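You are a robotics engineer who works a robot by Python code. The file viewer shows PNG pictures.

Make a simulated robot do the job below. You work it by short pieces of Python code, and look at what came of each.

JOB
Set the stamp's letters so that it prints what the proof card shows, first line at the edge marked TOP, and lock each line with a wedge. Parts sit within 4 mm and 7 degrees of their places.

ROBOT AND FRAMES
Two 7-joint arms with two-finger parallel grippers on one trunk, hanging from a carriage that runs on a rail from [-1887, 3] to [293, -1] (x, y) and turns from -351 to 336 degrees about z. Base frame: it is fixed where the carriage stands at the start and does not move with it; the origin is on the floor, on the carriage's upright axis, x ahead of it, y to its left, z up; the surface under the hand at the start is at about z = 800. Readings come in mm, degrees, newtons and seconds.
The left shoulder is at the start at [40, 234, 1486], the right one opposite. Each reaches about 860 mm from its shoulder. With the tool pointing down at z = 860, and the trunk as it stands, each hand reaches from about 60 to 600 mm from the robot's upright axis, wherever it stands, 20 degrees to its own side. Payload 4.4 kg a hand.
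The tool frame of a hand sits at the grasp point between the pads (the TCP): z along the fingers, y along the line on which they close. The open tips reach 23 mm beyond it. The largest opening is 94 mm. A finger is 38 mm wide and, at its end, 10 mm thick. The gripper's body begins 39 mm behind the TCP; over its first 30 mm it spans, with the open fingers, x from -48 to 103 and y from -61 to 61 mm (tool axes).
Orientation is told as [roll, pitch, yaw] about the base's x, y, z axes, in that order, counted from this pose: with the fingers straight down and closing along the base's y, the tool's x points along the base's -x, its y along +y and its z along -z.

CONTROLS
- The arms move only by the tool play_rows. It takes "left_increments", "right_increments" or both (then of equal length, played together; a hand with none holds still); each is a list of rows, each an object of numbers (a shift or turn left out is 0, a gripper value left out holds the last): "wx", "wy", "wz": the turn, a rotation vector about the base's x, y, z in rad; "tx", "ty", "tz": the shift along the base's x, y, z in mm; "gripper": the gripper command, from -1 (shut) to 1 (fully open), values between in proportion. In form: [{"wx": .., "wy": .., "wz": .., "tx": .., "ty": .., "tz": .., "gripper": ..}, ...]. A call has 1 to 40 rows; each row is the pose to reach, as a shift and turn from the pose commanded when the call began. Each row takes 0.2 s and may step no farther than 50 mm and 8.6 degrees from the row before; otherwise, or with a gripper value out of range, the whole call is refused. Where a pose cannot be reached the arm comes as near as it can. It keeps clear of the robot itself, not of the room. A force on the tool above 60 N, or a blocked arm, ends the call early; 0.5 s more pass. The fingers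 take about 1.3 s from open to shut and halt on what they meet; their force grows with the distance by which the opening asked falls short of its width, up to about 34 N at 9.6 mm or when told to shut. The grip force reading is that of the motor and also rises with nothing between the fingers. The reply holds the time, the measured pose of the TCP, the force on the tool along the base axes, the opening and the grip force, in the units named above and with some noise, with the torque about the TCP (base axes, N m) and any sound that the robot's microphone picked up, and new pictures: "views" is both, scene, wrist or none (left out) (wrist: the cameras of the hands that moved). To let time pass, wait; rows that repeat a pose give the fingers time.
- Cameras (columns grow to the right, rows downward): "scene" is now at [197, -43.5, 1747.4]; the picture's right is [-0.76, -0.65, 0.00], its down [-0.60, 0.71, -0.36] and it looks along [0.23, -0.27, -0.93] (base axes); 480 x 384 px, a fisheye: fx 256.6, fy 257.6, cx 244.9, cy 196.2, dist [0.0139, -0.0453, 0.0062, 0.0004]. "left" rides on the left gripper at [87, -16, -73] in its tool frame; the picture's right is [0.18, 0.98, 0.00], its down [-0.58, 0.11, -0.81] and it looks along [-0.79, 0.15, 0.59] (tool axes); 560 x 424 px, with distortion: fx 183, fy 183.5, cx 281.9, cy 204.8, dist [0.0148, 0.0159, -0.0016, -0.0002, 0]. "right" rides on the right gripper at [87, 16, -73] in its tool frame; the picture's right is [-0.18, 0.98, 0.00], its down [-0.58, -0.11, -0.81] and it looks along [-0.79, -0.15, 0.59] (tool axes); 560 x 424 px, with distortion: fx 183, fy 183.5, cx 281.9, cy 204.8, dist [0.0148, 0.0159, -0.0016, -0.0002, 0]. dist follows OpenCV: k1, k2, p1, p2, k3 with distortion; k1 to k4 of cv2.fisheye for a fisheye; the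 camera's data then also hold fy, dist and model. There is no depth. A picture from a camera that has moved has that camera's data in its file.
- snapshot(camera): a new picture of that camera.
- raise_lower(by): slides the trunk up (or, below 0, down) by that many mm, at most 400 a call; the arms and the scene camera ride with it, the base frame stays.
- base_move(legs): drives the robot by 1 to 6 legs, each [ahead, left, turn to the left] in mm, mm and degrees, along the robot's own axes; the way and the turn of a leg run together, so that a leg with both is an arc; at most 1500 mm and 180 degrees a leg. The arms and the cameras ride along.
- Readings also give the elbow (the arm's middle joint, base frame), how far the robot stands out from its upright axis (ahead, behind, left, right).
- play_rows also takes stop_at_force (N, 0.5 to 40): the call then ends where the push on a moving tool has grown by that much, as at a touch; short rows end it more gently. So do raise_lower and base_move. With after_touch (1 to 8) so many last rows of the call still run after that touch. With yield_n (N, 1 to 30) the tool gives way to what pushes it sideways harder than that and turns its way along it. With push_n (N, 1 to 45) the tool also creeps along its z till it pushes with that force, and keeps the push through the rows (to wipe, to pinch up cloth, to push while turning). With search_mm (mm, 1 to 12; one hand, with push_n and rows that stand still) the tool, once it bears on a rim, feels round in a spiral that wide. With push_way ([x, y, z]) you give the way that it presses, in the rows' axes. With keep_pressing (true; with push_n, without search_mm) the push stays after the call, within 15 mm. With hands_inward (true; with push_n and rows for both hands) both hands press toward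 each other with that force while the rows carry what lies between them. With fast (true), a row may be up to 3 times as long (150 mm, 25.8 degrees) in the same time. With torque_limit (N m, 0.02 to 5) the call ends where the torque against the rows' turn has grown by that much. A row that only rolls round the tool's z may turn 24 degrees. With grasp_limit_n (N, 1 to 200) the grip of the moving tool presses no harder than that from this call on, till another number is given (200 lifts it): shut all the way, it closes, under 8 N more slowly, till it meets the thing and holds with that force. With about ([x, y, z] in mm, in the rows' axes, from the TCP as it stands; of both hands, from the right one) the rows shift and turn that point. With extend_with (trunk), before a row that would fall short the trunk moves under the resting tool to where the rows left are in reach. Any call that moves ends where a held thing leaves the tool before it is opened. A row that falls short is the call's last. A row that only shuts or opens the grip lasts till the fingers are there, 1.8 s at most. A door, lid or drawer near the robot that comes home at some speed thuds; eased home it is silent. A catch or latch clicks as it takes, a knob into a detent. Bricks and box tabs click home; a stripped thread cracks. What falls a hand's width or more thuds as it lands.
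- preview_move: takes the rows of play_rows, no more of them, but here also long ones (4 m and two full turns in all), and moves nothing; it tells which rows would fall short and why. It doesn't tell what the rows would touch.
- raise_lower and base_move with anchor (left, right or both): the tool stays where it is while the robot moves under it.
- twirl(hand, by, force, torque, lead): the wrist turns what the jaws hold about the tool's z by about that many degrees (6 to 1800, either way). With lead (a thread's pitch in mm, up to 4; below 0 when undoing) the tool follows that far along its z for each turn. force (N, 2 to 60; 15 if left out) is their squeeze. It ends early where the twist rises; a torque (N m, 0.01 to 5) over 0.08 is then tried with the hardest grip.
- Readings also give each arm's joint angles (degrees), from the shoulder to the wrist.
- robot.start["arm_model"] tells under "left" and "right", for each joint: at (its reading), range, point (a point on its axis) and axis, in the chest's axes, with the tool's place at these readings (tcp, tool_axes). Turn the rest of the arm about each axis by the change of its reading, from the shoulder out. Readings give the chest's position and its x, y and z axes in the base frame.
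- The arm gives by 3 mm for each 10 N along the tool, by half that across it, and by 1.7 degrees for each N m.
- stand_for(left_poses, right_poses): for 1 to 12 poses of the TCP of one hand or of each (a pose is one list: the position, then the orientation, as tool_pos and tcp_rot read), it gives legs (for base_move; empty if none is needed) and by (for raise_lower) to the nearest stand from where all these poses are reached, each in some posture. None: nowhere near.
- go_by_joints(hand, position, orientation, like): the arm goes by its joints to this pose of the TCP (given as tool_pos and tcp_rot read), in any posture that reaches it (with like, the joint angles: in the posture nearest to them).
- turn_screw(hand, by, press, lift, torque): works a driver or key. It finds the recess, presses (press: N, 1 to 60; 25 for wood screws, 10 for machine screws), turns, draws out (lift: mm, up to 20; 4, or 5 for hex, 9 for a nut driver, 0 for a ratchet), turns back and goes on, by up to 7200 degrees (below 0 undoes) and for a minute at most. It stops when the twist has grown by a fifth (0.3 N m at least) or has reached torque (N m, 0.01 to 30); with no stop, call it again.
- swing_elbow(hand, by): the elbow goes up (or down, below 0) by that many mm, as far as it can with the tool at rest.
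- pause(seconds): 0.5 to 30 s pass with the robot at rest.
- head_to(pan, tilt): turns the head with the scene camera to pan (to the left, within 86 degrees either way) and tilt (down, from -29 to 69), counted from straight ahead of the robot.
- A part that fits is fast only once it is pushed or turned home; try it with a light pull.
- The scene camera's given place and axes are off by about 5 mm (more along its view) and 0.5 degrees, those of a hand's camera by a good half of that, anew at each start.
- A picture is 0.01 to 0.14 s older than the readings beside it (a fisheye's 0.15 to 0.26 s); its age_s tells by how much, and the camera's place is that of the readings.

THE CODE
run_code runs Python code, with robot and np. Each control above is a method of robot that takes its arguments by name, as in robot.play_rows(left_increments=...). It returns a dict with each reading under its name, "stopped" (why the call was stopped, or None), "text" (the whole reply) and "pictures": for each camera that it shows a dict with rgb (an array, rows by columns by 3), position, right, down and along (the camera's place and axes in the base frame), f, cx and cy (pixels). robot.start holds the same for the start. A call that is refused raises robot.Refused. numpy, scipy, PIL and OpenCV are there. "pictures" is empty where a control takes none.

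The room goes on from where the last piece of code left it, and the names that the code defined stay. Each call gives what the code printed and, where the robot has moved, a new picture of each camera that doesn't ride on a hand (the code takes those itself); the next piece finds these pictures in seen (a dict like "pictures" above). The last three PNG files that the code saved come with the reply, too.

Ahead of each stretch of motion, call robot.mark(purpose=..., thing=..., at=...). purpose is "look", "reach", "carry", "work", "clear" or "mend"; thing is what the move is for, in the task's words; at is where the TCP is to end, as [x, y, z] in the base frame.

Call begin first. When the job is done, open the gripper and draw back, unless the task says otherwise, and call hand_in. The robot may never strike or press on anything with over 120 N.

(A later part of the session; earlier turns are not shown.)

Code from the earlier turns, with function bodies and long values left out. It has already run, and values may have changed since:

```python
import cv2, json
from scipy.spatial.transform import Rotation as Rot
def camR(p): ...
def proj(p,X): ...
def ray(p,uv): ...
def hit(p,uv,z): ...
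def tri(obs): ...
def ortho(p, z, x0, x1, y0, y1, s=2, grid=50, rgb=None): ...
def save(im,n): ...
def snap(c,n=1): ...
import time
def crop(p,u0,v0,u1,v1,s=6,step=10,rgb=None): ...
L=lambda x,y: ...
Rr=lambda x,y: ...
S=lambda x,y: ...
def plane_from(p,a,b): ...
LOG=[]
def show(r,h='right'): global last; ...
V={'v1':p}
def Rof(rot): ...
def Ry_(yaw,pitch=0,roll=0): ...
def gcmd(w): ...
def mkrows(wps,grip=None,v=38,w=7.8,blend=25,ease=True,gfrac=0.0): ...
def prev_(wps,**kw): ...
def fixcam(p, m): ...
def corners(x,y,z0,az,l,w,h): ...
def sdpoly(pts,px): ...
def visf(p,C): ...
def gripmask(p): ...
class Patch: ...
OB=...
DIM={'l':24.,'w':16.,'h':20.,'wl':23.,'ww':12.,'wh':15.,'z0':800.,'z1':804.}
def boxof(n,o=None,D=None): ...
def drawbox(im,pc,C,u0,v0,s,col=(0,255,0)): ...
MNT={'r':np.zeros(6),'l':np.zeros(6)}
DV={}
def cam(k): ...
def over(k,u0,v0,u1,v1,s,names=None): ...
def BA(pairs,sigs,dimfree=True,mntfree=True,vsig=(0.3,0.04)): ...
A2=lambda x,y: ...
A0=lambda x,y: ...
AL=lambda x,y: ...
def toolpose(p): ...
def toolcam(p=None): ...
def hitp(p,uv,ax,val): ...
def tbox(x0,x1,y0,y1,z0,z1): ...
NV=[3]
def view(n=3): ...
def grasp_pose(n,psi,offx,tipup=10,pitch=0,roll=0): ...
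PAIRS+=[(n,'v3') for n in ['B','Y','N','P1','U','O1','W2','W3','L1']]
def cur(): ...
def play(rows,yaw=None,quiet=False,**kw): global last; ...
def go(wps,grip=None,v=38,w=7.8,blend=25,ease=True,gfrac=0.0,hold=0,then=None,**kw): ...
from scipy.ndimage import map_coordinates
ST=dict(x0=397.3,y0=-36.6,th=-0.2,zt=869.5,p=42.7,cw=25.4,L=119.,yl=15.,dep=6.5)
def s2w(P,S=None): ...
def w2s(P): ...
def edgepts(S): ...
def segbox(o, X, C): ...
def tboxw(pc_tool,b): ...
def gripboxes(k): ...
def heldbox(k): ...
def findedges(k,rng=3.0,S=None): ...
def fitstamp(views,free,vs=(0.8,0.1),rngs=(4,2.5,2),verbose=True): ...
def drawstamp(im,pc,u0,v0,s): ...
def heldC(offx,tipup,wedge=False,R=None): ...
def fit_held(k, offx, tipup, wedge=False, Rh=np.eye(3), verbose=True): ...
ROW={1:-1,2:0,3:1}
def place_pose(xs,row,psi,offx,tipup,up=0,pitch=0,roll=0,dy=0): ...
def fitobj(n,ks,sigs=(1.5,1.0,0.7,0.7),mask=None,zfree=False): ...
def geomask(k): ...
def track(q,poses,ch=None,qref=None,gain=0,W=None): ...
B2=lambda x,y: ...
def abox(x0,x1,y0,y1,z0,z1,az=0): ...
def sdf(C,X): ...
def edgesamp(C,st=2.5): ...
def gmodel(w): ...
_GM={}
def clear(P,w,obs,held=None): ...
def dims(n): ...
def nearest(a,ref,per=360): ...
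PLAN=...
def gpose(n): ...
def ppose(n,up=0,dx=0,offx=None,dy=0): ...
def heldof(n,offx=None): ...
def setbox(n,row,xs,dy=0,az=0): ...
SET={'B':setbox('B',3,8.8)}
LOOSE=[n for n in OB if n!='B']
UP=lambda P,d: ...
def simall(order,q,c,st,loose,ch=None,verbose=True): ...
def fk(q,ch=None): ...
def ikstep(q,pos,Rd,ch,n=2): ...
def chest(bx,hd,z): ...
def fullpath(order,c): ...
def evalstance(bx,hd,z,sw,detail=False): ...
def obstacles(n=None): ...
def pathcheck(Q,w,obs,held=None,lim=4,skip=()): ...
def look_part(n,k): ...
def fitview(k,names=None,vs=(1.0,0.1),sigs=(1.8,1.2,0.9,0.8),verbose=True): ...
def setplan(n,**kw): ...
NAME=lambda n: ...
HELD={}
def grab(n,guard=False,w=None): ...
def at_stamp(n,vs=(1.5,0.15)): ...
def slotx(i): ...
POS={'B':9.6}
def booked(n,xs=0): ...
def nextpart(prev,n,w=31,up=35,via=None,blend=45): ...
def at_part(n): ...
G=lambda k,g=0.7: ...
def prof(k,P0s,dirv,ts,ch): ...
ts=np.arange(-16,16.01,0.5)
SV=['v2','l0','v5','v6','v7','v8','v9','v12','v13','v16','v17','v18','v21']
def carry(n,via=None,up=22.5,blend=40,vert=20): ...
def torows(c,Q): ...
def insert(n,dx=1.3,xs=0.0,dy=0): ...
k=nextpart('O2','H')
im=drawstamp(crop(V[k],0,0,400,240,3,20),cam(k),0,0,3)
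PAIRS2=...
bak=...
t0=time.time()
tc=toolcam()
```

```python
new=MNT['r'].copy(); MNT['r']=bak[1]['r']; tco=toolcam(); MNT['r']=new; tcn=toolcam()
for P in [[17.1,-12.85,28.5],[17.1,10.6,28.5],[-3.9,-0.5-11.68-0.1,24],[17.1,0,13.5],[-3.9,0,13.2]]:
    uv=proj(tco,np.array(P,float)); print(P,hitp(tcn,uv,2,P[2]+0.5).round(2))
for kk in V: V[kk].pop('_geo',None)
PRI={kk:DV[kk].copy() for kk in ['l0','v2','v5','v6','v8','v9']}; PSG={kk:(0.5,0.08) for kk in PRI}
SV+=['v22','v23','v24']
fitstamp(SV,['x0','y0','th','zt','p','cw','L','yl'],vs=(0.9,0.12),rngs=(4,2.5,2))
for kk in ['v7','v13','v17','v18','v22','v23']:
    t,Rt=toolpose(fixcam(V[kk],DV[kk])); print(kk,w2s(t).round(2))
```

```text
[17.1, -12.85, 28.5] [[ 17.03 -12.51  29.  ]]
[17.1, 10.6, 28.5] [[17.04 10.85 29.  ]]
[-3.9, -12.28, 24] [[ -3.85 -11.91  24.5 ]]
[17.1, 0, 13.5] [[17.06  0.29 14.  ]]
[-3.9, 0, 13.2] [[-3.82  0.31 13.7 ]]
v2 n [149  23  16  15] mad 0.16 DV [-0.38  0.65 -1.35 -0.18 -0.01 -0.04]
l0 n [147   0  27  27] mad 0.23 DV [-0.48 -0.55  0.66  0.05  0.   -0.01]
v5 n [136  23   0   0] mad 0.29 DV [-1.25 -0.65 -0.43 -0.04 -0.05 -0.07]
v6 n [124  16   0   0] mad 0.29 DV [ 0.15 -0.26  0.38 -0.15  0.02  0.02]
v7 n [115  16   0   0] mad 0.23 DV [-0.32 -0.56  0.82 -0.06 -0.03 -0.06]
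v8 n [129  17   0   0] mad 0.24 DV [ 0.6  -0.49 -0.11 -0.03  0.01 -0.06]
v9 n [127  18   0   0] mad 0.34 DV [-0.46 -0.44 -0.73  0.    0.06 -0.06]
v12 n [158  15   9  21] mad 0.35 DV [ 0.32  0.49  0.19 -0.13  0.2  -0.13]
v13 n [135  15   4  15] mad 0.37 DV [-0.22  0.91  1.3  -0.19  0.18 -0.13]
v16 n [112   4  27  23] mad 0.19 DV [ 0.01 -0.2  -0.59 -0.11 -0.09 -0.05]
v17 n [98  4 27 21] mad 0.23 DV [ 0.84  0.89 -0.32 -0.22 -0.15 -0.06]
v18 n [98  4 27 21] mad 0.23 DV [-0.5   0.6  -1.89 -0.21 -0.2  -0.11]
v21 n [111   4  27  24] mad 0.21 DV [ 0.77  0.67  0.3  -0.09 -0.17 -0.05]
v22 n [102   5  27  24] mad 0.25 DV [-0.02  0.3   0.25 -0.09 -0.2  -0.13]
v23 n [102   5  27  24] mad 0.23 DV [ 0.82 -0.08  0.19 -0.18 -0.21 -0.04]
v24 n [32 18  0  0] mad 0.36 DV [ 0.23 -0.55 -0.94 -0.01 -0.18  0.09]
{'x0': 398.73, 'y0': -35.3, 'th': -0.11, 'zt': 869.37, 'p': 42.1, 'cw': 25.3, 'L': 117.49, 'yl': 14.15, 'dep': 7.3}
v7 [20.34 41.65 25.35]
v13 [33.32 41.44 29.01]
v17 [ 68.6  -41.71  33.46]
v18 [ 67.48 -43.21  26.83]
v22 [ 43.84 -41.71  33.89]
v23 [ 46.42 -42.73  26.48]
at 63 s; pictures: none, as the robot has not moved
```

```python
FY=-0.65; TIP=23.0; _GM.clear()
POS.update(B=8.6,A=25.7,O1=76.4,O2=59.3)
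for n,row in (('B',3),('A',3),('O1',1),('O2',1)): SET[n]=setbox(n,row,POS[n])
def slotx(i): return 8.7+16.95*i if i<6 else 109.7
k='v24'; fitobj('H',[k],sigs=(1.5,1.0,0.8,0.8))
print(hit(cam(k),[[256.8,130.8],[289.3,126.6],[291.3,147],[261.5,150]],DIM['z0']+DIM['h']).round(1), boxof('H')[4:].round(1))
im=crop(V[k],240,95,320,200,8,10,rgb=G(k))
for m in LOOSE: drawbox(im,cam(k),boxof(m),240,95,8)
save(im,'a.png')
```

```text
H [345.2 -82.2  67.7] moved [ 0.7 -0.2  1. ] rms 0.3
[[357.8 -75.3 818.1]
 [348.7 -96.2 818.1]
 [333.6 -89.6 818.1]
 [343.2 -68.7 818.1]] [[348.3 -96.1 818.1]
 [357.1 -74.6 818.1]
 [342.1 -68.4 818.1]
 [333.3 -89.9 818.1]]
at 63 s; pictures: a.png
```

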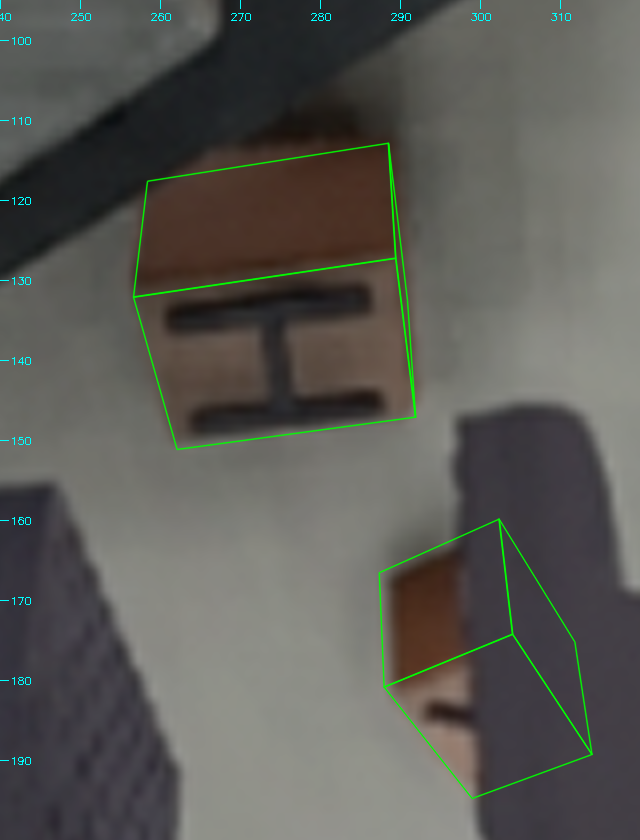

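```python
OB['H'][:3]=[345.8,-82.4,66.2]; setplan('H',offx=12.7,tu=10.5); HELD['dx']=-1.3
if grab('H'): k=carry('H')
```

```text
t 65.1 stop None | pos [335.1, -75.4, 830.8] rot [0.2, 0.0, 156.6] F [-0.6, -0.3, 0.5] w 23.0 g 21.1
   q [-15.8, 28.5, -66.2, 89.8, -4.3, -57.9, -40.7] elbow [448.2, -308.4, 1190.4] out [495.0, 110.0, 406.0, 469.0] []
   at [ 0.33  0.9  -0.79  0.27  0.06  0.17]
   path: rows 10 clear (np.float64(3.6), 'held', 'O2', [427.0, -78.0, 918.0, 180.0, 0.0, 0.0]) elbow ymin -345 xmax 555 j4 margin 28
t 67.4 stop None | pos [427.6, -77.4, 915.9] rot [0.0, -0.1, 179.8] F [0.2, 0.0, -0.3] w 22.9 g 20.4
   q [-7.3, 44.8, -69.7, 110.3, 7.7, -65.7, -63.2] elbow [548.3, -334.5, 1242.3] out [495.0, 94.0, 406.0, 554.0] []
v26 n [102   0   0  21] mad 0.21 DV [ 0.66  0.42 -0.76 -0.15  0.04 -0.07]
held {'bot': [-0.52, 0.15], 'top': [-0.72, 0.37], 'left': [0.34, 0.36]}
   cur [428.01 -78.35 918.94 179.85  -0.21  -0.11] place [428.55 -78.11 895.57 179.89   0.     0.  ]
at 67 s; pictures: scene, b.png
```

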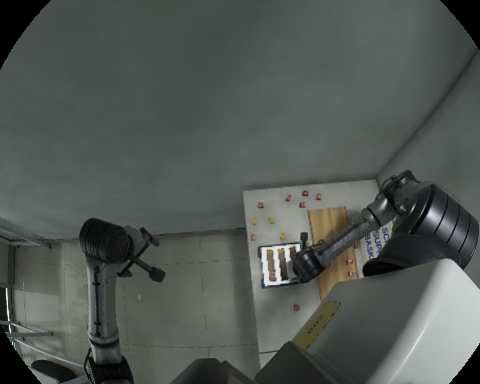

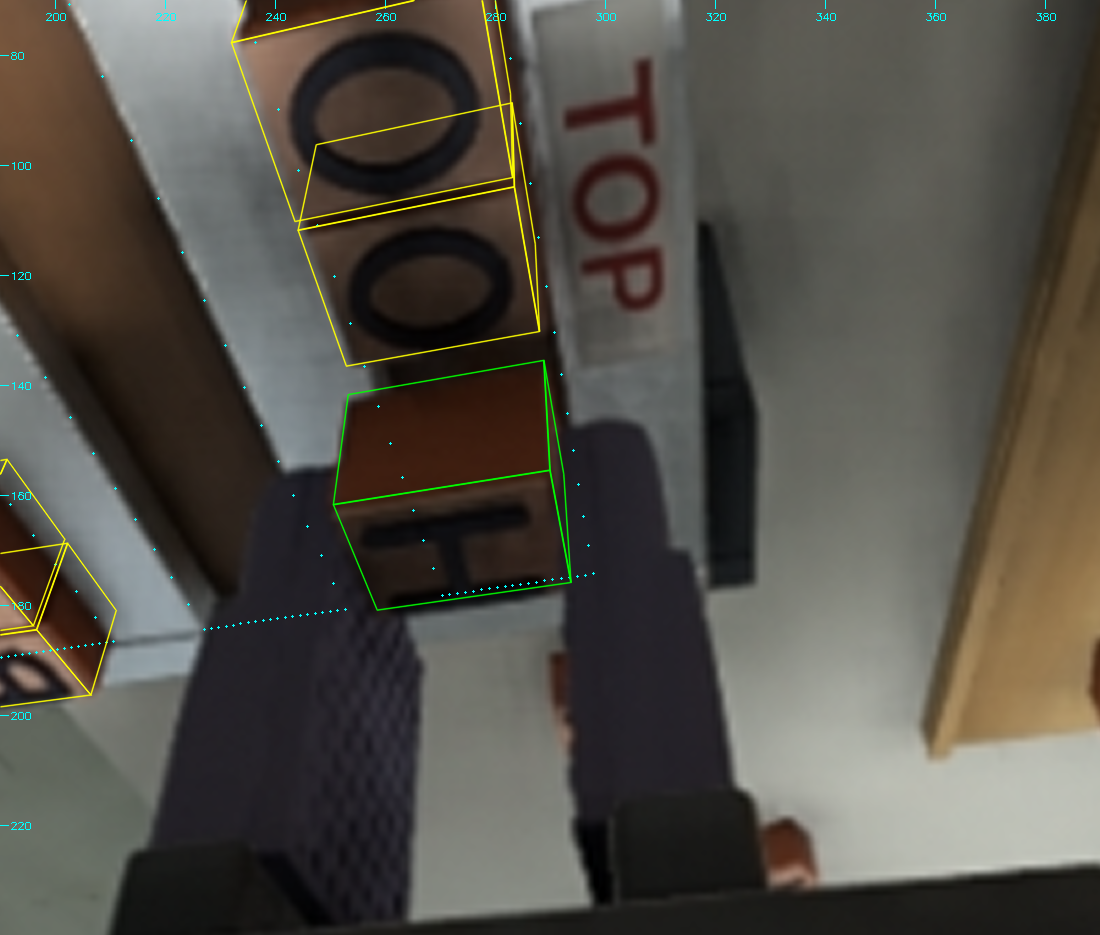

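```python
setplan('H',offx=12.4,tu=10.1)
if insert('H',dx=-1.2): k=nextpart('H','L2')
```

```text
NOTE ["stopped in row 6 (right hand): the force on the tool changed by as much as was asked; the commanded pose now lies on the row's line, as far along as the tool got"]
   rows 9 F [-0.5, -0.2, 0.4] w 22.9
v27 n [100   6   0  23] mad 0.23 DV [ 0.41  0.15 -1.1  -0.19 -0.09 -0.27]
   seat error [-1.8  -0.17  6.62 -0.08 -0.16 -0.22]
at 69 s; pictures: scene, c.png
```

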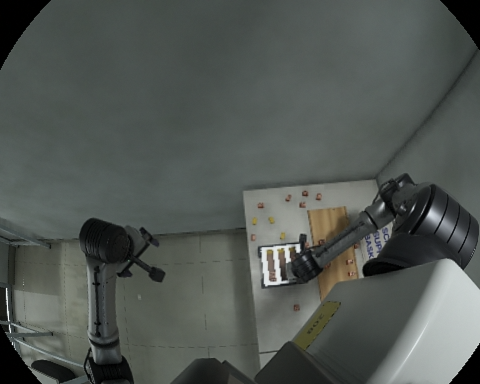

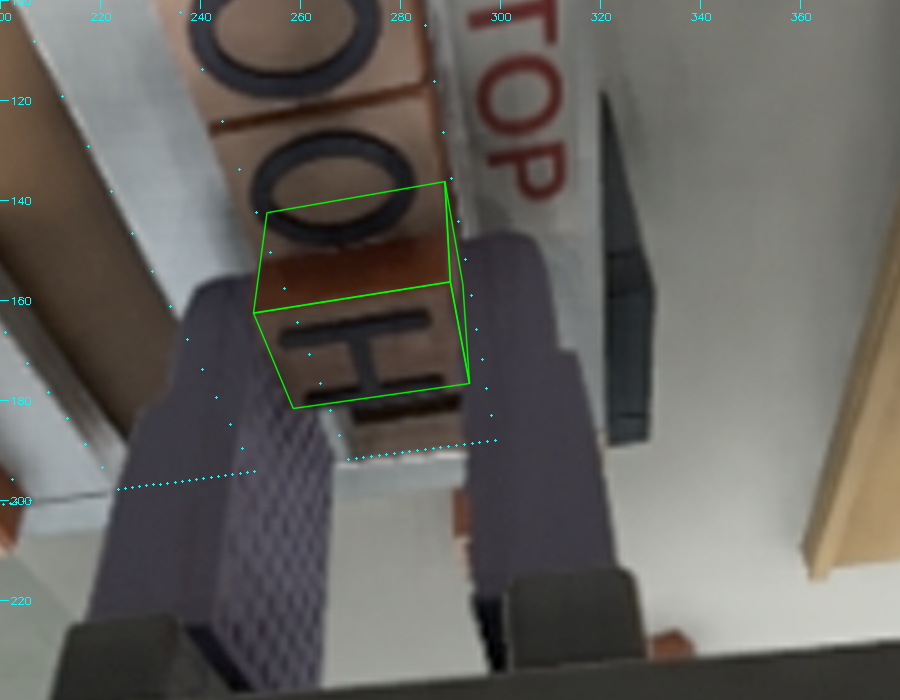

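```python
k='v27'; save(crop(V[k],230,105,320,205,12,10,rgb=G(k,0.6)),'a.png')
import matplotlib; matplotlib.use('Agg'); import matplotlib.pyplot as plt
ts=np.arange(-16,16.01,0.1); fig,ax=plt.subplots(5,1,figsize=(13,13),sharex=True)
c=cur(); hb=w2s(heldbox(k)[0]); print(hb.round(2)); y0=-ST['p']; zt=DIM['h']-ST['dep']
for a,(nm,P) in zip(ax,[('H top',[[x,y0,hb[:,2].max()] for x in np.linspace(hb[:,0].max()-2.2,hb[:,0].max()-1,4)]),('H side',[[hb[:,0].max(),y0,hb[:,2].max()-z] for z in np.linspace(1.5,6,6)]),('O2 top',[[x,y0,zt] for x in np.linspace(62,66,6)]),('O1 top',[[x,y0,zt] for x in np.linspace(70,83,12)]),('channel',[[x,y0,0] for x in np.linspace(92,100,8)])]):
    pr=prof(k,s2w(np.array(P)),np.array([0,1,0.]),ts,0)
    for j,cc in enumerate('rgb'): a.plot(ts,pr[:,j],cc)
    a.set_title(nm); a.grid(); a.set_xticks(np.arange(-16,17))
plt.tight_layout(); plt.savefig('b.png',dpi=90); plt.close()
print(LOG[-1])
```

```text
Traceback (most recent call last):
  File "code49", line 3, in <module>
    import matplotlib; matplotlib.use('Agg'); import matplotlib.pyplot as plt
    ^^^^^^^^^^^^^^^^^
ModuleNotFoundError: No module named 'matplotlib'
at 69 s; pictures: a.png
```

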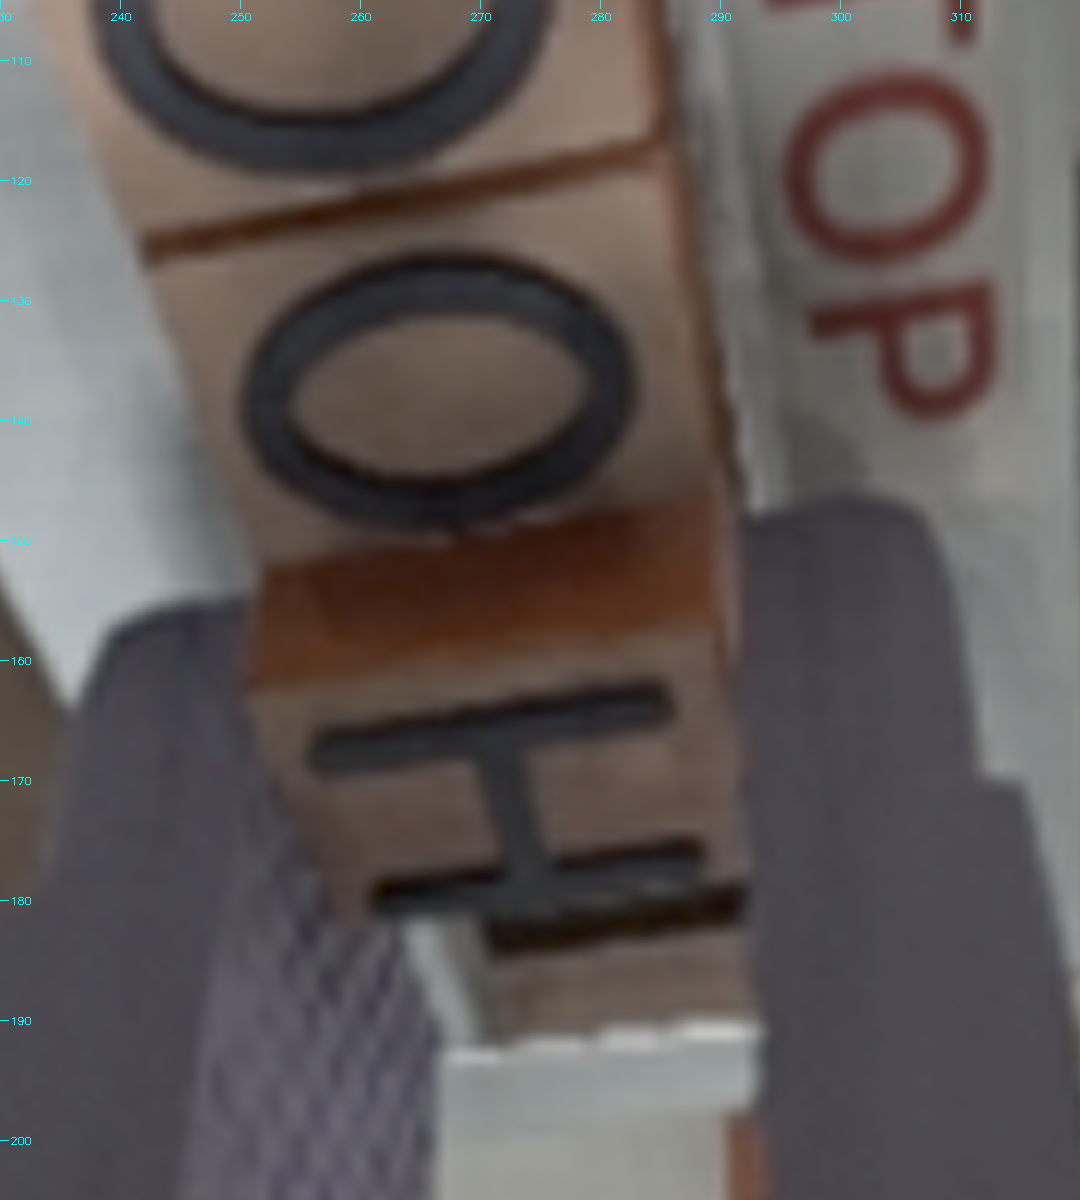

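```python
k='v27'; hb=w2s(heldbox(k)[0]); y0=-ST['p']; zt=DIM['h']-ST['dep']; print(hb.round(2))
f=lambda uv,z:(w2s(hit(cam(k),uv,ST['zt']+z))-[0,y0,0]).round(2)
print('H',f([[250.3,162.8],[289.6,157],[258.3,182]],hb[:,2].max()))
print('O2',f([[241.7,127.3],[285,118.3],[251.8,152.4],[289,146.8]],zt)); print('O1',f([[241.3,124.7],[284.3,116]],zt))
print('rib -y',f([[286.3,105],[288.5,125],[292.3,147]],0))
P,_,T,_=edgepts(ST)
for kk in ['v16','v17','v18','v21','v22','v23','v26','v27','v6','v7','v12','v13']:
    i,uv,n=findedges(kk,2.5); Q_=w2s(hit(cam(kk),uv,ST['zt'])); ys=w2s(P[i])[:,1]; out=[]
    for r_ in (-1,0,1):
        for sg in (-1,1):
            m=(T[i]==0)&(np.abs(ys-(r_*ST['p']+sg*ST['cw']/2))<0.1); out.append('%6.2f(%2d)'%(np.median(Q_[m,1]-ys[m]) if m.sum() else np.nan,m.sum()))
    print(kk.ljust(4),*out)
print(LOG[-1])
```

```text
[[ 32.63 -30.54  -0.65]
 [ 32.6  -53.77  -0.74]
 [ 48.78 -53.79  -0.78]
 [ 48.81 -30.56  -0.69]
 [ 32.69 -30.62  18.69]
 [ 32.65 -53.84  18.6 ]
 [ 48.84 -53.86  18.55]
 [ 48.87 -30.64  18.64]]
H [[ 48.73  11.68  18.69]
 [ 48.49 -11.49  18.69]
 [ 32.36  11.76  18.69]]
O2 [[ 66.94  10.85  12.04]
 [ 67.39 -12.28  12.04]
 [ 50.78  10.71  12.04]
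 [ 50.42 -11.65  12.04]]
O1 [[ 68.33  10.53  12.04]
 [ 68.61 -12.14  12.04]]
rib -y [[ 67.94 -13.29   0.  ]
 [ 56.58 -12.68   0.  ]
 [ 41.11 -12.73   0.  ]]
v16   -0.01(14)  -0.24(18)   0.20(14)   0.08(20)   0.23(23)  -0.32(23)
v17   -0.07( 8)  -0.28(18)   0.19( 9)   0.07(17)   0.26(23)  -0.32(23)
v18   -0.15( 8)  -0.14(16)   0.10(10)   0.04(18)   0.14(23)  -0.33(23)
v21   -0.78( 9)   0.28(10)   0.08(20)  -0.06(27)   0.21(23)  -0.36(23)
v22   -0.86( 7)   0.22(11)   0.05(16)  -0.06(24)   0.21(23)  -0.42(23)
v23   -0.33( 6)   0.14(11)   0.06(15)  -0.08(24)   0.23(23)  -0.44(23)
v26   -1.15( 1)   0.12( 6)  -0.07(21)  -0.08(29)   0.28(23)  -0.24(23)
v27     nan( 0)   0.17( 6)  -0.03(20)  -0.18(29)   0.21(23)  -0.41(21)
v6     0.04(21)  -0.04(23)   0.12(23)   0.16(22)  -0.23(18)   0.05(19)
v7    -0.04(21)  -0.07(23)   0.04(24)   0.19(20)  -0.17(15)   0.02(17)
v12    0.17(27)  -0.18(29)  -0.05(30)   0.34(26)  -0.37(20)   0.00(26)
v13    0.13(26)  -0.15(28)  -0.01(29)   0.33(21)  -0.58(17)   0.06(17)
time_s: 69.2
left_tool_pos: [475.7, 359.6, 1206.8]
left_tcp_rot: [0.0, 0.0, 44.1]
left_contact_force: [-0.1, -0.7, -0.1]
left_ft_torque: [-0.02, 0.0, 0.01]
left_grip_width: 94.0
left_grasp_force: 0.1
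left_joint angles: [38.7, 18.7, -51.8, 108.3, 45.2, -114.4, 62.4]
left_elbow: [180.5, 432.4, 1254.0]
right_tool_pos: [427.2, -77.9, 899.1]
right_tcp_rot: [0.0, -0.1, 179.8]
right_contact_force: [-0.5, -0.2, 0.4]
right_ft_torque: [0.0, -0.02, 0.02]
right_grip_width: 22.9
right_grasp_force: 20.4
right_joint angles: [-7.1, 43.3, -69.9, 106.8, 7.5, -63.6, -63.5]
right_elbow: [549.1, -325.1, 1233.6]
right joints allow a turn about the tool's z of: [210.0, -170.0]
trunk travel left (down, up): [-663.0, 107.0]
robot x, y, heading: [210.0, 0.0, 44.3]
stands out: [495.0, 94.0, 406.0, 547.0]
chest position: [207.2, -0.5, 1525.6]
chest axes: [[0.7165, 0.6975, 0.0], [-0.6975, 0.7165, 0.0], [0.0, 0.0, 1.0]]
head pan, tilt: [-49.6, 68.8]
stopped in row 6 (right hand): the force on the tool changed by as much as was asked; the commanded pose now lies on the row's line, as far along as the tool got
at 69 s; pictures: none, as the robot has not moved
```

```python
def faceimg(k,xf,s=14):
    tc=toolcam(V[k]); ys=np.arange(-17,17,1/s); zs=np.arange(8,40,1/s); Y,Z=np.meshgrid(ys,zs)
    uv=proj(tc,np.stack([np.full_like(Y,xf),Y,Z],-1)).astype(np.float32); im=cv2.remap(G(k,0.55),uv[...,0],uv[...,1],cv2.INTER_CUBIC)
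    for y in (FY-11.65,FY+11.65):
        for z in range(0,im.shape[0],14): im[z:z+3,int((y+17)*s)]=(0,255,0)
    cv2.putText(im,k,(5,15),0,0.5,(255,255,0),1); return im
save(np.vstack([np.hstack([faceimg('v16',17.08),faceimg('v21',21.0),faceimg('v26',20.5)]),np.hstack([faceimg('v17',17.08),faceimg('v22',21),faceimg('v27',20.5)])]),'a.png')
def st_ortho(k,z,x0,x1,y0,y1,s=12):
    xs=np.arange(x0,x1,1/s); ys=np.arange(y1,y0,-1/s); X,Y=np.meshgrid(xs,ys)
    uv=np.nan_to_num(proj(cam(k),s2w(np.stack([X,Y,np.full_like(X,z)],-1))),nan=-9).astype(np.float32); im=cv2.remap(G(k,0.6),uv[...,0],uv[...,1],cv2.INTER_CUBIC)
    for r_ in (-1,0,1):
        for sg in (-1,1):
            j=int(round((y1-r_*ST['p']-sg*ST['cw']/2)*s))
            if 0<=j<im.shape[0]: im[j,::10]=(0,255,0)
    for x in range(int(np.ceil(x0/10)*10),int(x1),10): cv2.putText(im,str(x),(int((x-x0)*s),10),0,0.35,(0,255,255),1); im[:6,int((x-x0)*s)]=(0,255,255)
    return im
save(np.vstack([st_ortho(kk,0,-5,125,-62,-24,10) for kk in ['v9','v26','v27']]),'b.png')
```

```text
at 69 s; pictures: a.png, b.png
```

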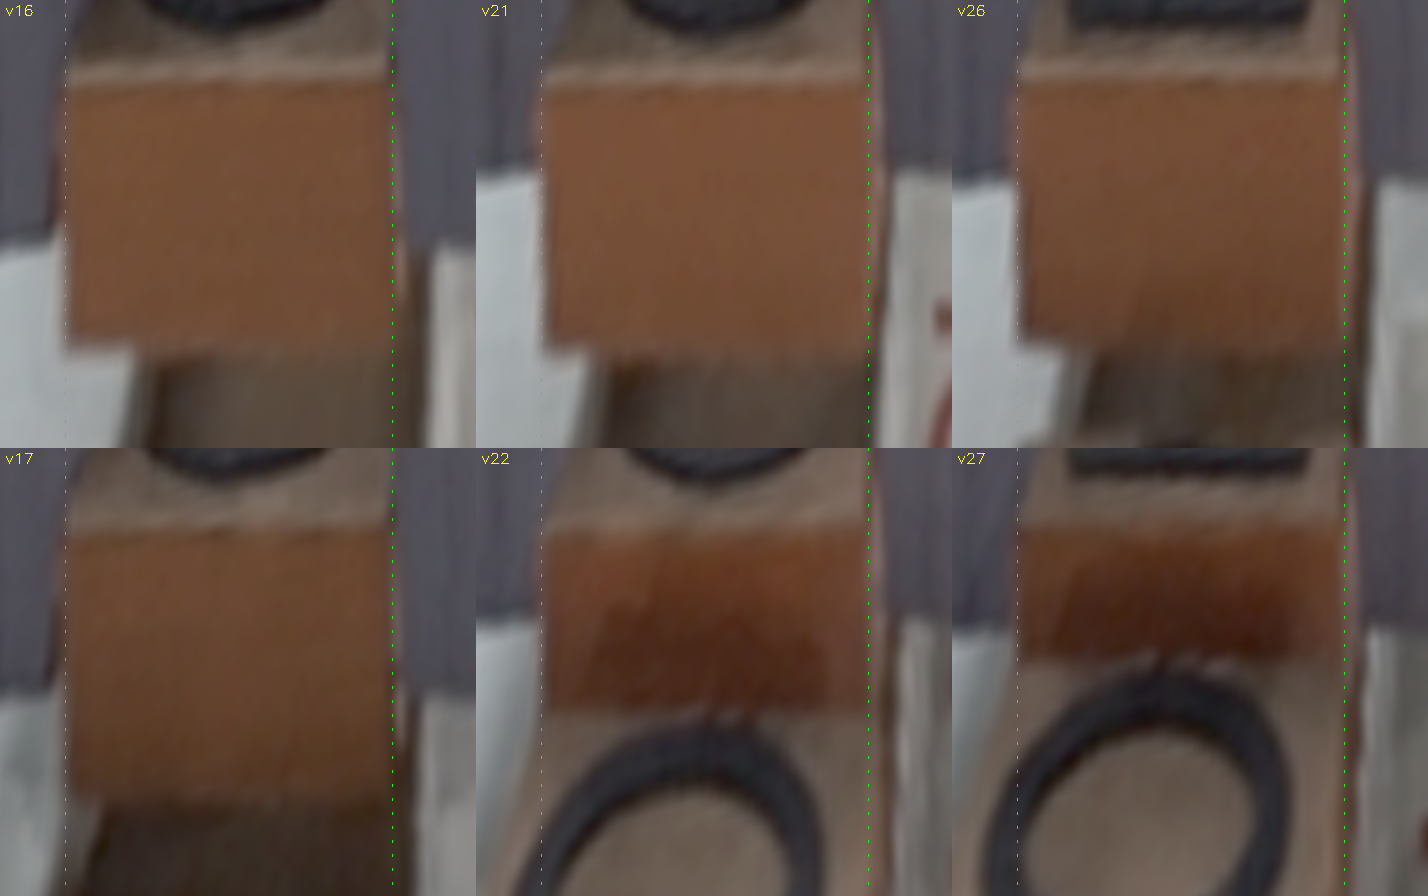

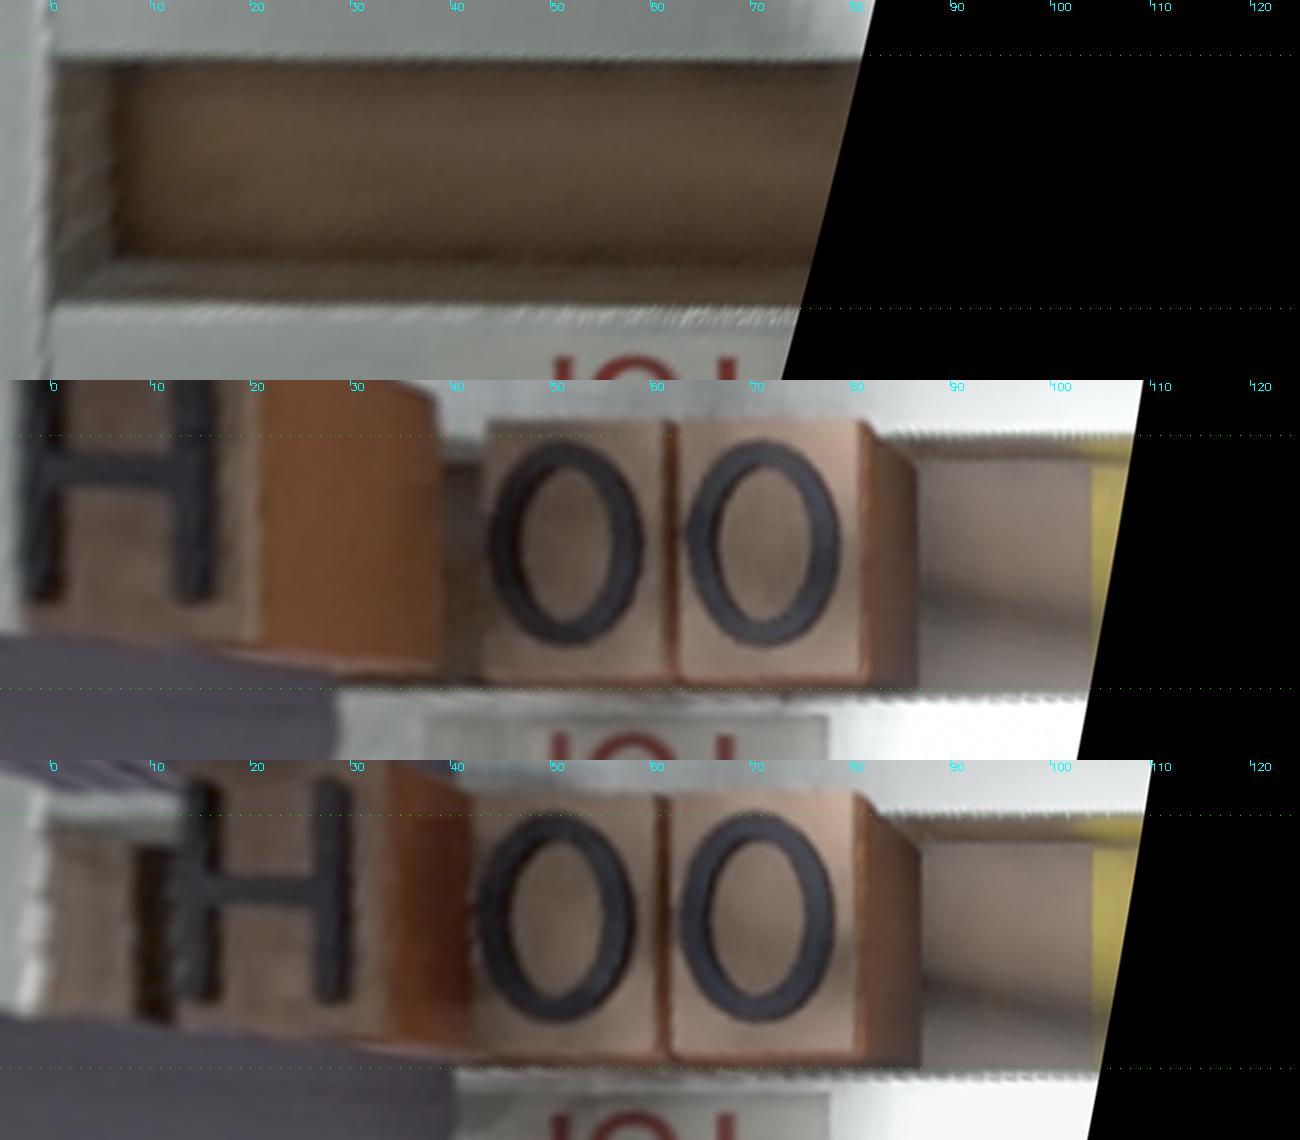

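```python
def segbox(o,X,C,m=1.3):
    e=np.array([C[1]-C[0],C[3]-C[0],C[4]-C[0]]); Lb=np.linalg.norm(e,axis=1); e=e/Lb[:,None]
    a=(o-C[0])@e.T; d=(X-o)@e.T
    with np.errstate(divide='ignore',invalid='ignore'): t1=(-m-a)/d; t2=(Lb+m-a)/d
    lo=np.minimum(t1,t2).max(1); hi=np.maximum(t1,t2).min(1); return (lo<hi)&(hi>0)&(lo<1)
def localrow(k,row,xs,verbose=True):
    pc=cam(k); a=V[k]['rgb'].astype(np.float32); y0=ROW[row]*ST['p']; ts=np.arange(-2.4,2.41,0.1); out={}
    for sg in (-1,1):
        X=np.arange(2,ST['L']-2,1.0); P=s2w(np.c_[X,np.full_like(X,y0+sg*ST['cw']/2),0*X]); uv=proj(pc,P)
        ok=np.isfinite(uv).all(1)&(uv[:,1]>4)&(uv[:,0]>4)&(uv[:,0]<555)
        for C in gripboxes(k)+heldbox(k):
            for f in (-1.5,1.5): ok&=~segbox(pc['position'],P+[0,f,0],C,0.8)
        for C in V[k].get('set',{}).values(): ok&=~segbox(pc['position'],P+[0,-sg*0.2,0],C,0.0)
        vals=[]
        for x,p_ in zip(X[ok],P[ok]):
            q=proj(pc,p_+np.outer(ts*sg,[0,1,0])); pr=map_coordinates(a[...,2],[q[:,1],q[:,0]],order=1); g=np.gradient(cv2.GaussianBlur(pr[None],(0,0),2.5)[0]); j=4+np.argmax(g[4:-4])
            if g[j]<0.8 or j in (4,len(g)-5): continue
            ww=np.clip(g[j-4:j+5]-0.5*g[j],0,None); vals.append((x,sg*(ST['cw']/2+(ts[j-4:j+5]*ww).sum()/ww.sum())))
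        vals=np.array(vals).reshape(-1,2); vals=vals[np.argsort(np.abs(vals[:,0]-xs))][:30]
        out[sg]=(np.median(vals[:,1]) if len(vals)>4 else np.nan,len(vals),np.mean(vals[:,0]) if len(vals) else 0)
    cen=(out[-1][0]+out[1][0])/2; wd=out[1][0]-out[-1][0]
    if verbose: print('   local edges',{s:np.round(v,2).tolist() for s,v in out.items()},'centre %.2f width %.2f'%(cen,wd))
    return cen
for kk,row,ox,tu,res in [('v6',3,-12,10,'ok next'),('v7',3,-12,10,'ok'),('v13',3,-12.3,11.6,'ok'),('v17',1,9,10.3,'FAIL'),('v18',1,9,10.3,'ok'),('v22',1,12.9,10.5,'FAIL'),('v23',1,12.9,10.5,'ok'),('v26',1,12.4,10,'above'),('v27',1,12.4,10,'FAIL')]:
    t,Rt=toolpose(fixcam(V[kk],DV[kk])); P=w2s(t+Rt@np.array([ox,FY,TIP+tu])); cen=localrow(kk,row,P[0]); print(kk,res,'letter y - centre: %.2f'%(P[1]-ROW[row]*ST['p']-cen))
```

```text
local edges {-1: [-12.59, 30.0, 49.5], 1: [12.54, 30.0, 49.5]} centre -0.02 width 25.13
v6 ok next letter y - centre: -0.13
   local edges {-1: [-12.73, 30.0, 54.5], 1: [12.74, 30.0, 54.5]} centre 0.00 width 25.47
v7 ok letter y - centre: 0.15
   local edges {-1: [-13.14, 30.0, 68.5], 1: [12.73, 30.0, 68.5]} centre -0.20 width 25.86
v13 ok letter y - centre: 0.28
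   local edges {-1: [-12.76, 29.0, 101.0], 1: [12.8, 30.0, 92.17]} centre 0.02 width 25.55
v17 FAIL letter y - centre: 0.94
   local edges {-1: [-12.78, 30.0, 100.5], 1: [12.84, 30.0, 100.5]} centre 0.03 width 25.62
v18 ok letter y - centre: -0.58
   local edges {-1: [-12.93, 30.0, 80.5], 1: [12.76, 30.0, 62.7]} centre -0.08 width 25.69
v22 FAIL letter y - centre: 1.00
   local edges {-1: [-12.97, 30.0, 83.5], 1: [12.84, 30.0, 84.3]} centre -0.07 width 25.81
v23 ok letter y - centre: 0.00
   local edges {-1: [-13.1, 30.0, 56.5], 1: [12.76, 26.0, 91.42]} centre -0.17 width 25.86
v26 above letter y - centre: -0.02
   local edges {-1: [-13.16, 30.0, 64.5], 1: [12.85, 25.0, 96.0]} centre -0.16 width 26.02
v27 FAIL letter y - centre: 0.09
at 69 s; pictures: none, as the robot has not moved
```

```python
robot.mark(purpose='mend',thing='letter H',at=[float(x) for x in ppose('H')[:3]])
ok=insert('H',dx=-0.7,dy=-0.5); k='v%d'%(NV[0]-1); localrow(k,1,42)
```

```text
NOTE ["stopped in row 8 (right hand): the force on the tool changed by as much as was asked; the commanded pose now lies on the row's line, as far along as the tool got"]
   rows 8 F [0.2, 0.9, 0.0] w 22.9
v28 n [97  6  0 22] mad 0.22 DV [ 1.27 -0.23 -1.41 -0.22 -0.13 -0.13]
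   seat error [-0.49 -0.45  0.82 -0.08 -0.24 -0.27]
   local edges {-1: [-13.21, 30.0, 65.5], 1: [12.77, 27.0, 97.0]} centre -0.22 width 25.97
at 71 s; pictures: scene, c.png
```

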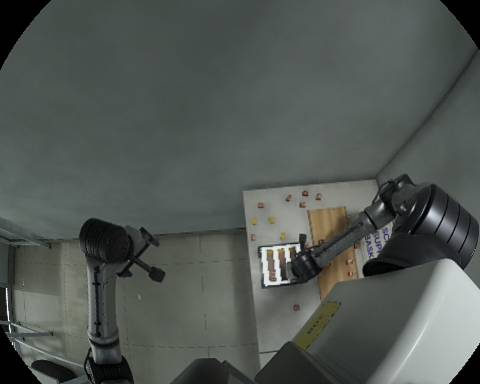

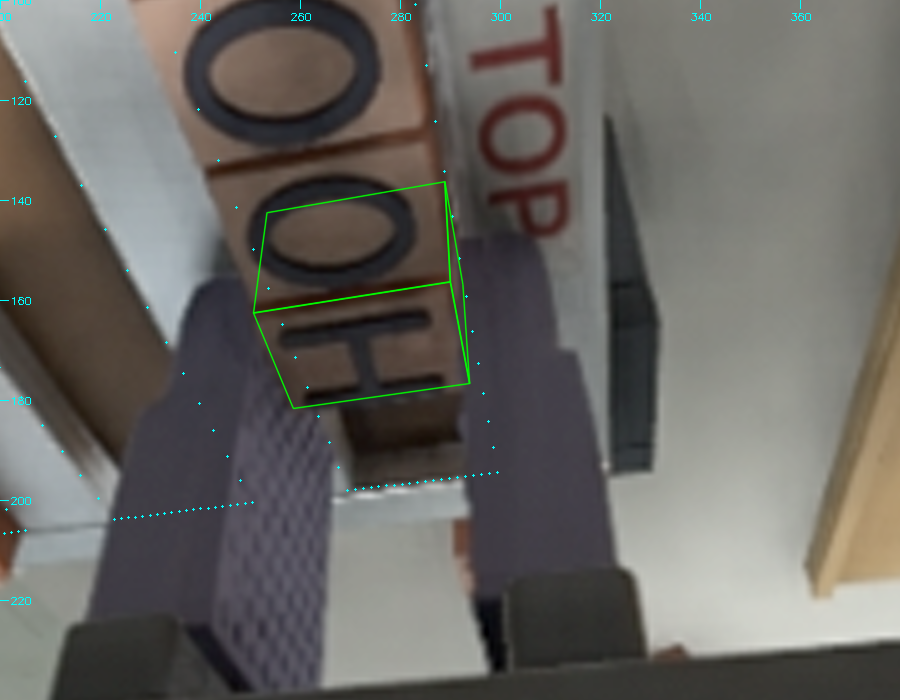

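```python
def at_part(n):
    k=view(3); V[k]['set']=dict(SET); raw=cur(); seen_=fitview(k,vs=(0.7,0.1))
    if n not in seen_: fitobj(n,[k],sigs=(1.8,1.2,0.9,0.8))
    g=gpose(n); print('   raw z',raw[2].round(2),'cur',cur().round(2),'grasp',g.round(2),'\n   clear',[(float(a),b,c) for a,b,c in clear(g,30,obstacles(n))[:3]])
    im=crop(V[k],180,50,390,240,4.5,20,rgb=(255*(V[k]['rgb']/255.)**0.75).astype(np.uint8))
    for m in LOOSE: drawbox(im,cam(k),boxof(m),180,50,4.5)
    save(im,'a.png'); return k
for n in PLAN:
    if n[0]!='W' and PLAN[n][5]==10: setplan(n,tu=10.5)
k=nextpart('H','L2')
```

```text
booked H 42.01 slot 42.599999999999994 dy -0.36
   path: rows 14 clear (np.float64(3.9), 'f-0', 'O2', [428.0, -79.0, 899.0, 180.0, -0.0, -0.0]) elbow ymin -429 xmax 552 j1 margin 20
t 75.3 stop None | pos [280.9, -231.8, 874.8] rot [0.2, 0.4, 100.3] F [-0.3, -0.5, -0.7] w 29.9 g 0.1
   q [-45.8, 33.0, -46.3, 97.2, -20.2, -46.6, 11.4] elbow [372.5, -426.6, 1283.4] out [495.0, 258.0, 406.0, 503.0] []
v29 DV [ 0.76  0.36 -0.23  0.11  0.04 -0.16] {'U': [0.3, -0.3, 0.2], 'L2': [1.1, 0.3, 0.8], 'T': [-0.6, 0.5, -0.6]}
   raw z 876.99 cur [ 280.48 -233.01  877.25  100.39    0.46    0.3 ] grasp [ 283.87 -232.99  843.01  100.76    0.      0.  ] 
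   clear [(10.5, 'f+0', 'tray'), (10.5, 'f-0', 'tray'), (21.0, 'f+0', 'table')]
at 75 s; pictures: scene, a.png
```

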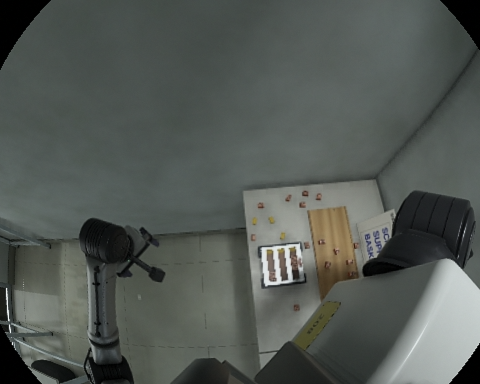

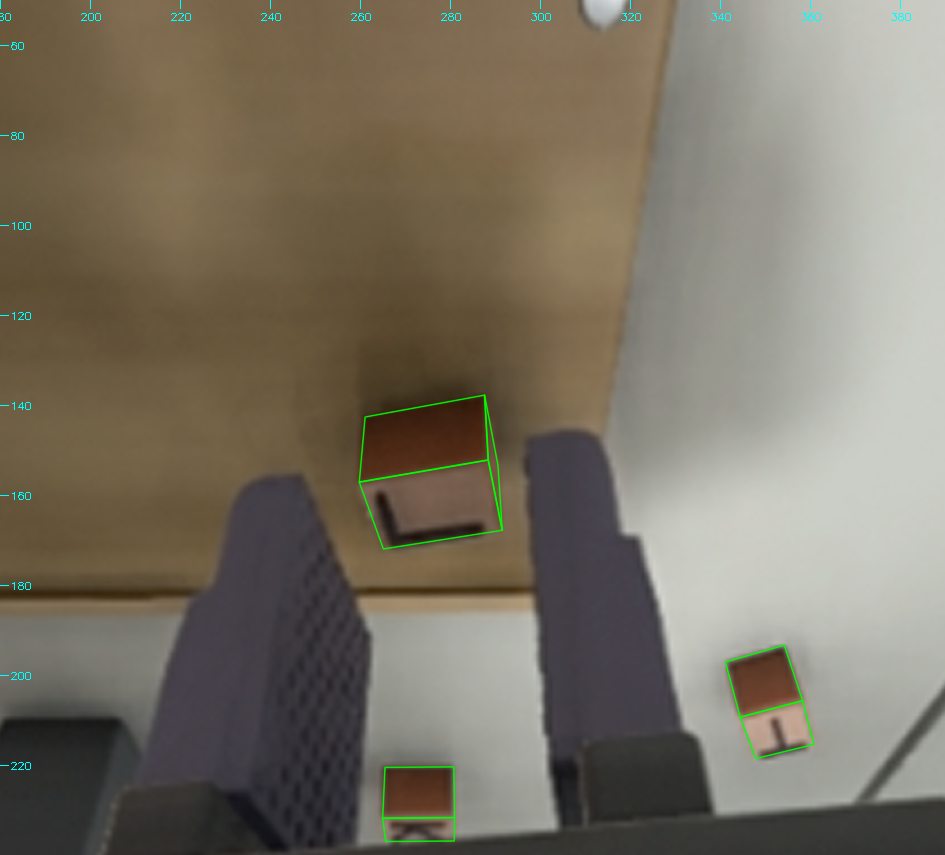

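```python
HELD['dx']=1.5
if grab('L2'): k=carry('L2'); localrow(k,1,93)
```

```text
t 77.1 stop None | pos [284.9, -231.6, 842.5] rot [0.1, -0.1, 100.3] F [0.2, -0.3, 0.7] w 23.0 g 19.9
   q [-42.6, 30.6, -46.4, 89.5, -20.1, -41.9, 11.4] elbow [369.3, -407.5, 1266.5] out [495.0, 248.0, 406.0, 490.0] []
   at [ 2.09 -1.51 -0.2  -0.39 -0.08  0.06]
   path: rows 16 clear (np.float64(4.0), 'held', 'O1', [505.0, -78.0, 918.0, 180.0, 0.0, 0.0]) elbow ymin -427 xmax 597 j1 margin 22
t 80.7 stop None | pos [503.5, -74.1, 917.0] rot [-0.1, 0.0, 179.9] F [-0.2, -1.1, -0.1] w 23.0 g 20.2
   q [-2.1, 50.2, -67.1, 108.0, 17.4, -60.7, -69.3] elbow [591.0, -331.3, 1265.8] out [495.0, 94.0, 406.0, 582.0] []
v31 n [62  3 27 17] mad 0.23 DV [ 1.7  -0.6  -1.84 -0.23  0.02 -0.14]
held {'bot': [2.5, 0.18], 'top': [0.73, 0.24], 'left': [0.37, 0.29]}
   cur [505.3  -76.58 919.34 179.95  -0.16  -0.37] place [503.4  -78.25 895.57 179.89   0.     0.  ]
   local edges {-1: [-12.73, 7.0, 112.0], 1: [12.55, 30.0, 88.0]} centre -0.09 width 25.27
at 81 s; pictures: scene, b.png
```

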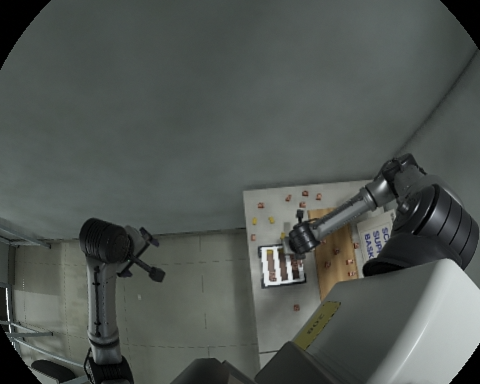

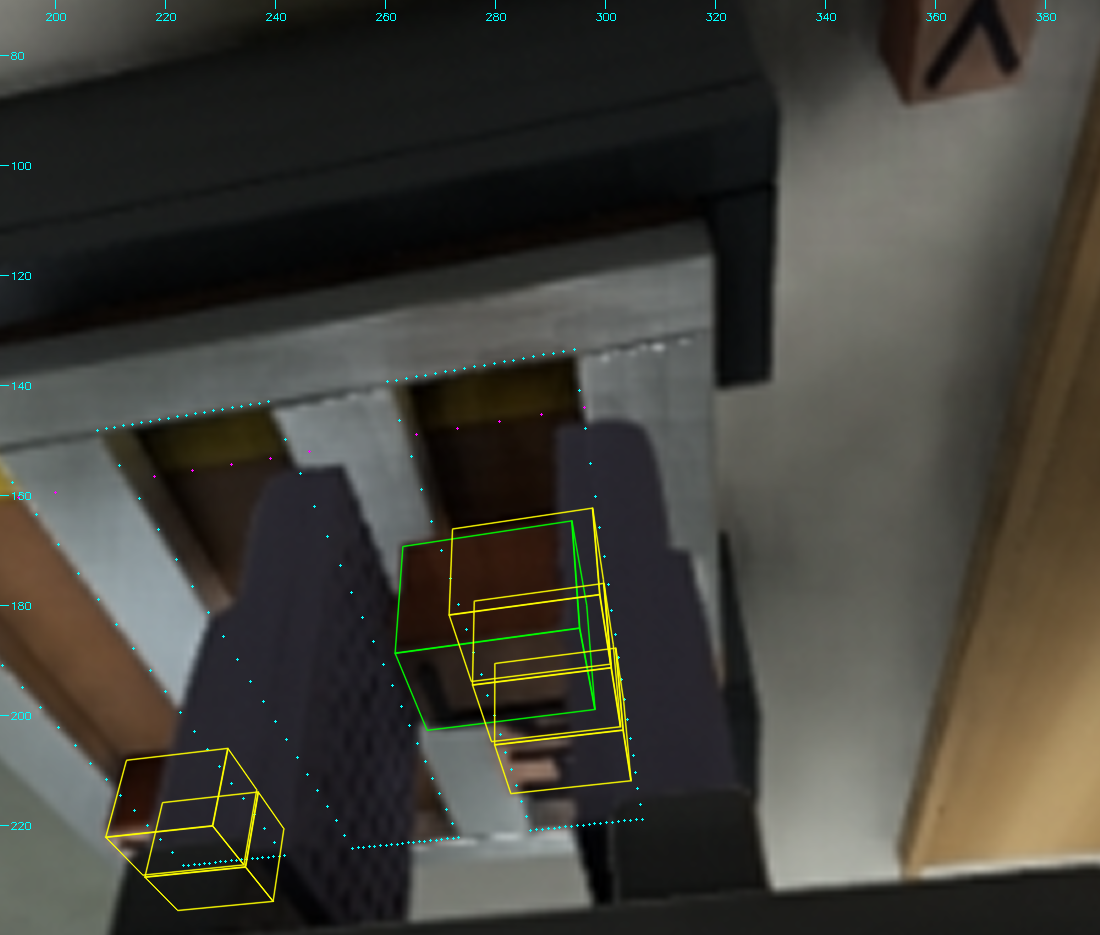

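```python
setplan('L2',offx=-10.6)
if insert('L2',dx=1.5,dy=-0.4): k=nextpart('L2','Y',via=[np.r_[518,-140,925,110,0,0]],up=50)
```

```text
NOTE ["stopped in row 9 (right hand): the force on the tool changed by as much as was asked; the commanded pose now lies on the row's line, as far along as the tool got"]
   rows 9 F [1.1, -0.2, 0.2] w 23.0
v32 n [45  0 26 11] mad 0.2 DV [ 1.21 -0.51 -1.52 -0.22  0.02 -0.28]
   seat error [ 1.32 -1.55  1.42  0.11 -0.2   0.02]
   booked L2 94.69 slot 93.45 dy -1.57
   path: rows 16 clear (np.float64(3.4), 'f-0', 'O1', [504.0, -80.0, 900.0, 180.0, -0.0, 0.0]) elbow ymin -394 xmax 592 j4 margin 33
t 87.2 stop None | pos [523.7, -148.8, 880.6] rot [0.6, 0.5, 89.3] F [0.0, -1.6, -0.2] w 30.2 g 0.0
   q [-24.8, 45.4, -38.5, 100.1, 18.5, -53.1, -1.2] elbow [509.3, -387.2, 1268.1] out [495.0, 130.0, 406.0, 572.0] []
v33 DV [ 0.31  0.01 -0.2   0.09 -0.03  0.05] {'Y': [0.3, 0.5, 1.3], 'N': [0.8, 0.5, 0.1], 'P2': [-0.1, 0.2, 0.8]}
   raw z 882.81 cur [ 523.5  -149.49  882.81   89.42    0.57    0.58] grasp [ 525.6  -151.66  833.24   90.66    0.      0.  ] 
   clear [(2.5, 'nose', 'frame'), (5.1, 'f+0', 'rimN'), (5.2, 'f+0', 'tray')]
at 87 s; pictures: scene, c.png, a.png
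```

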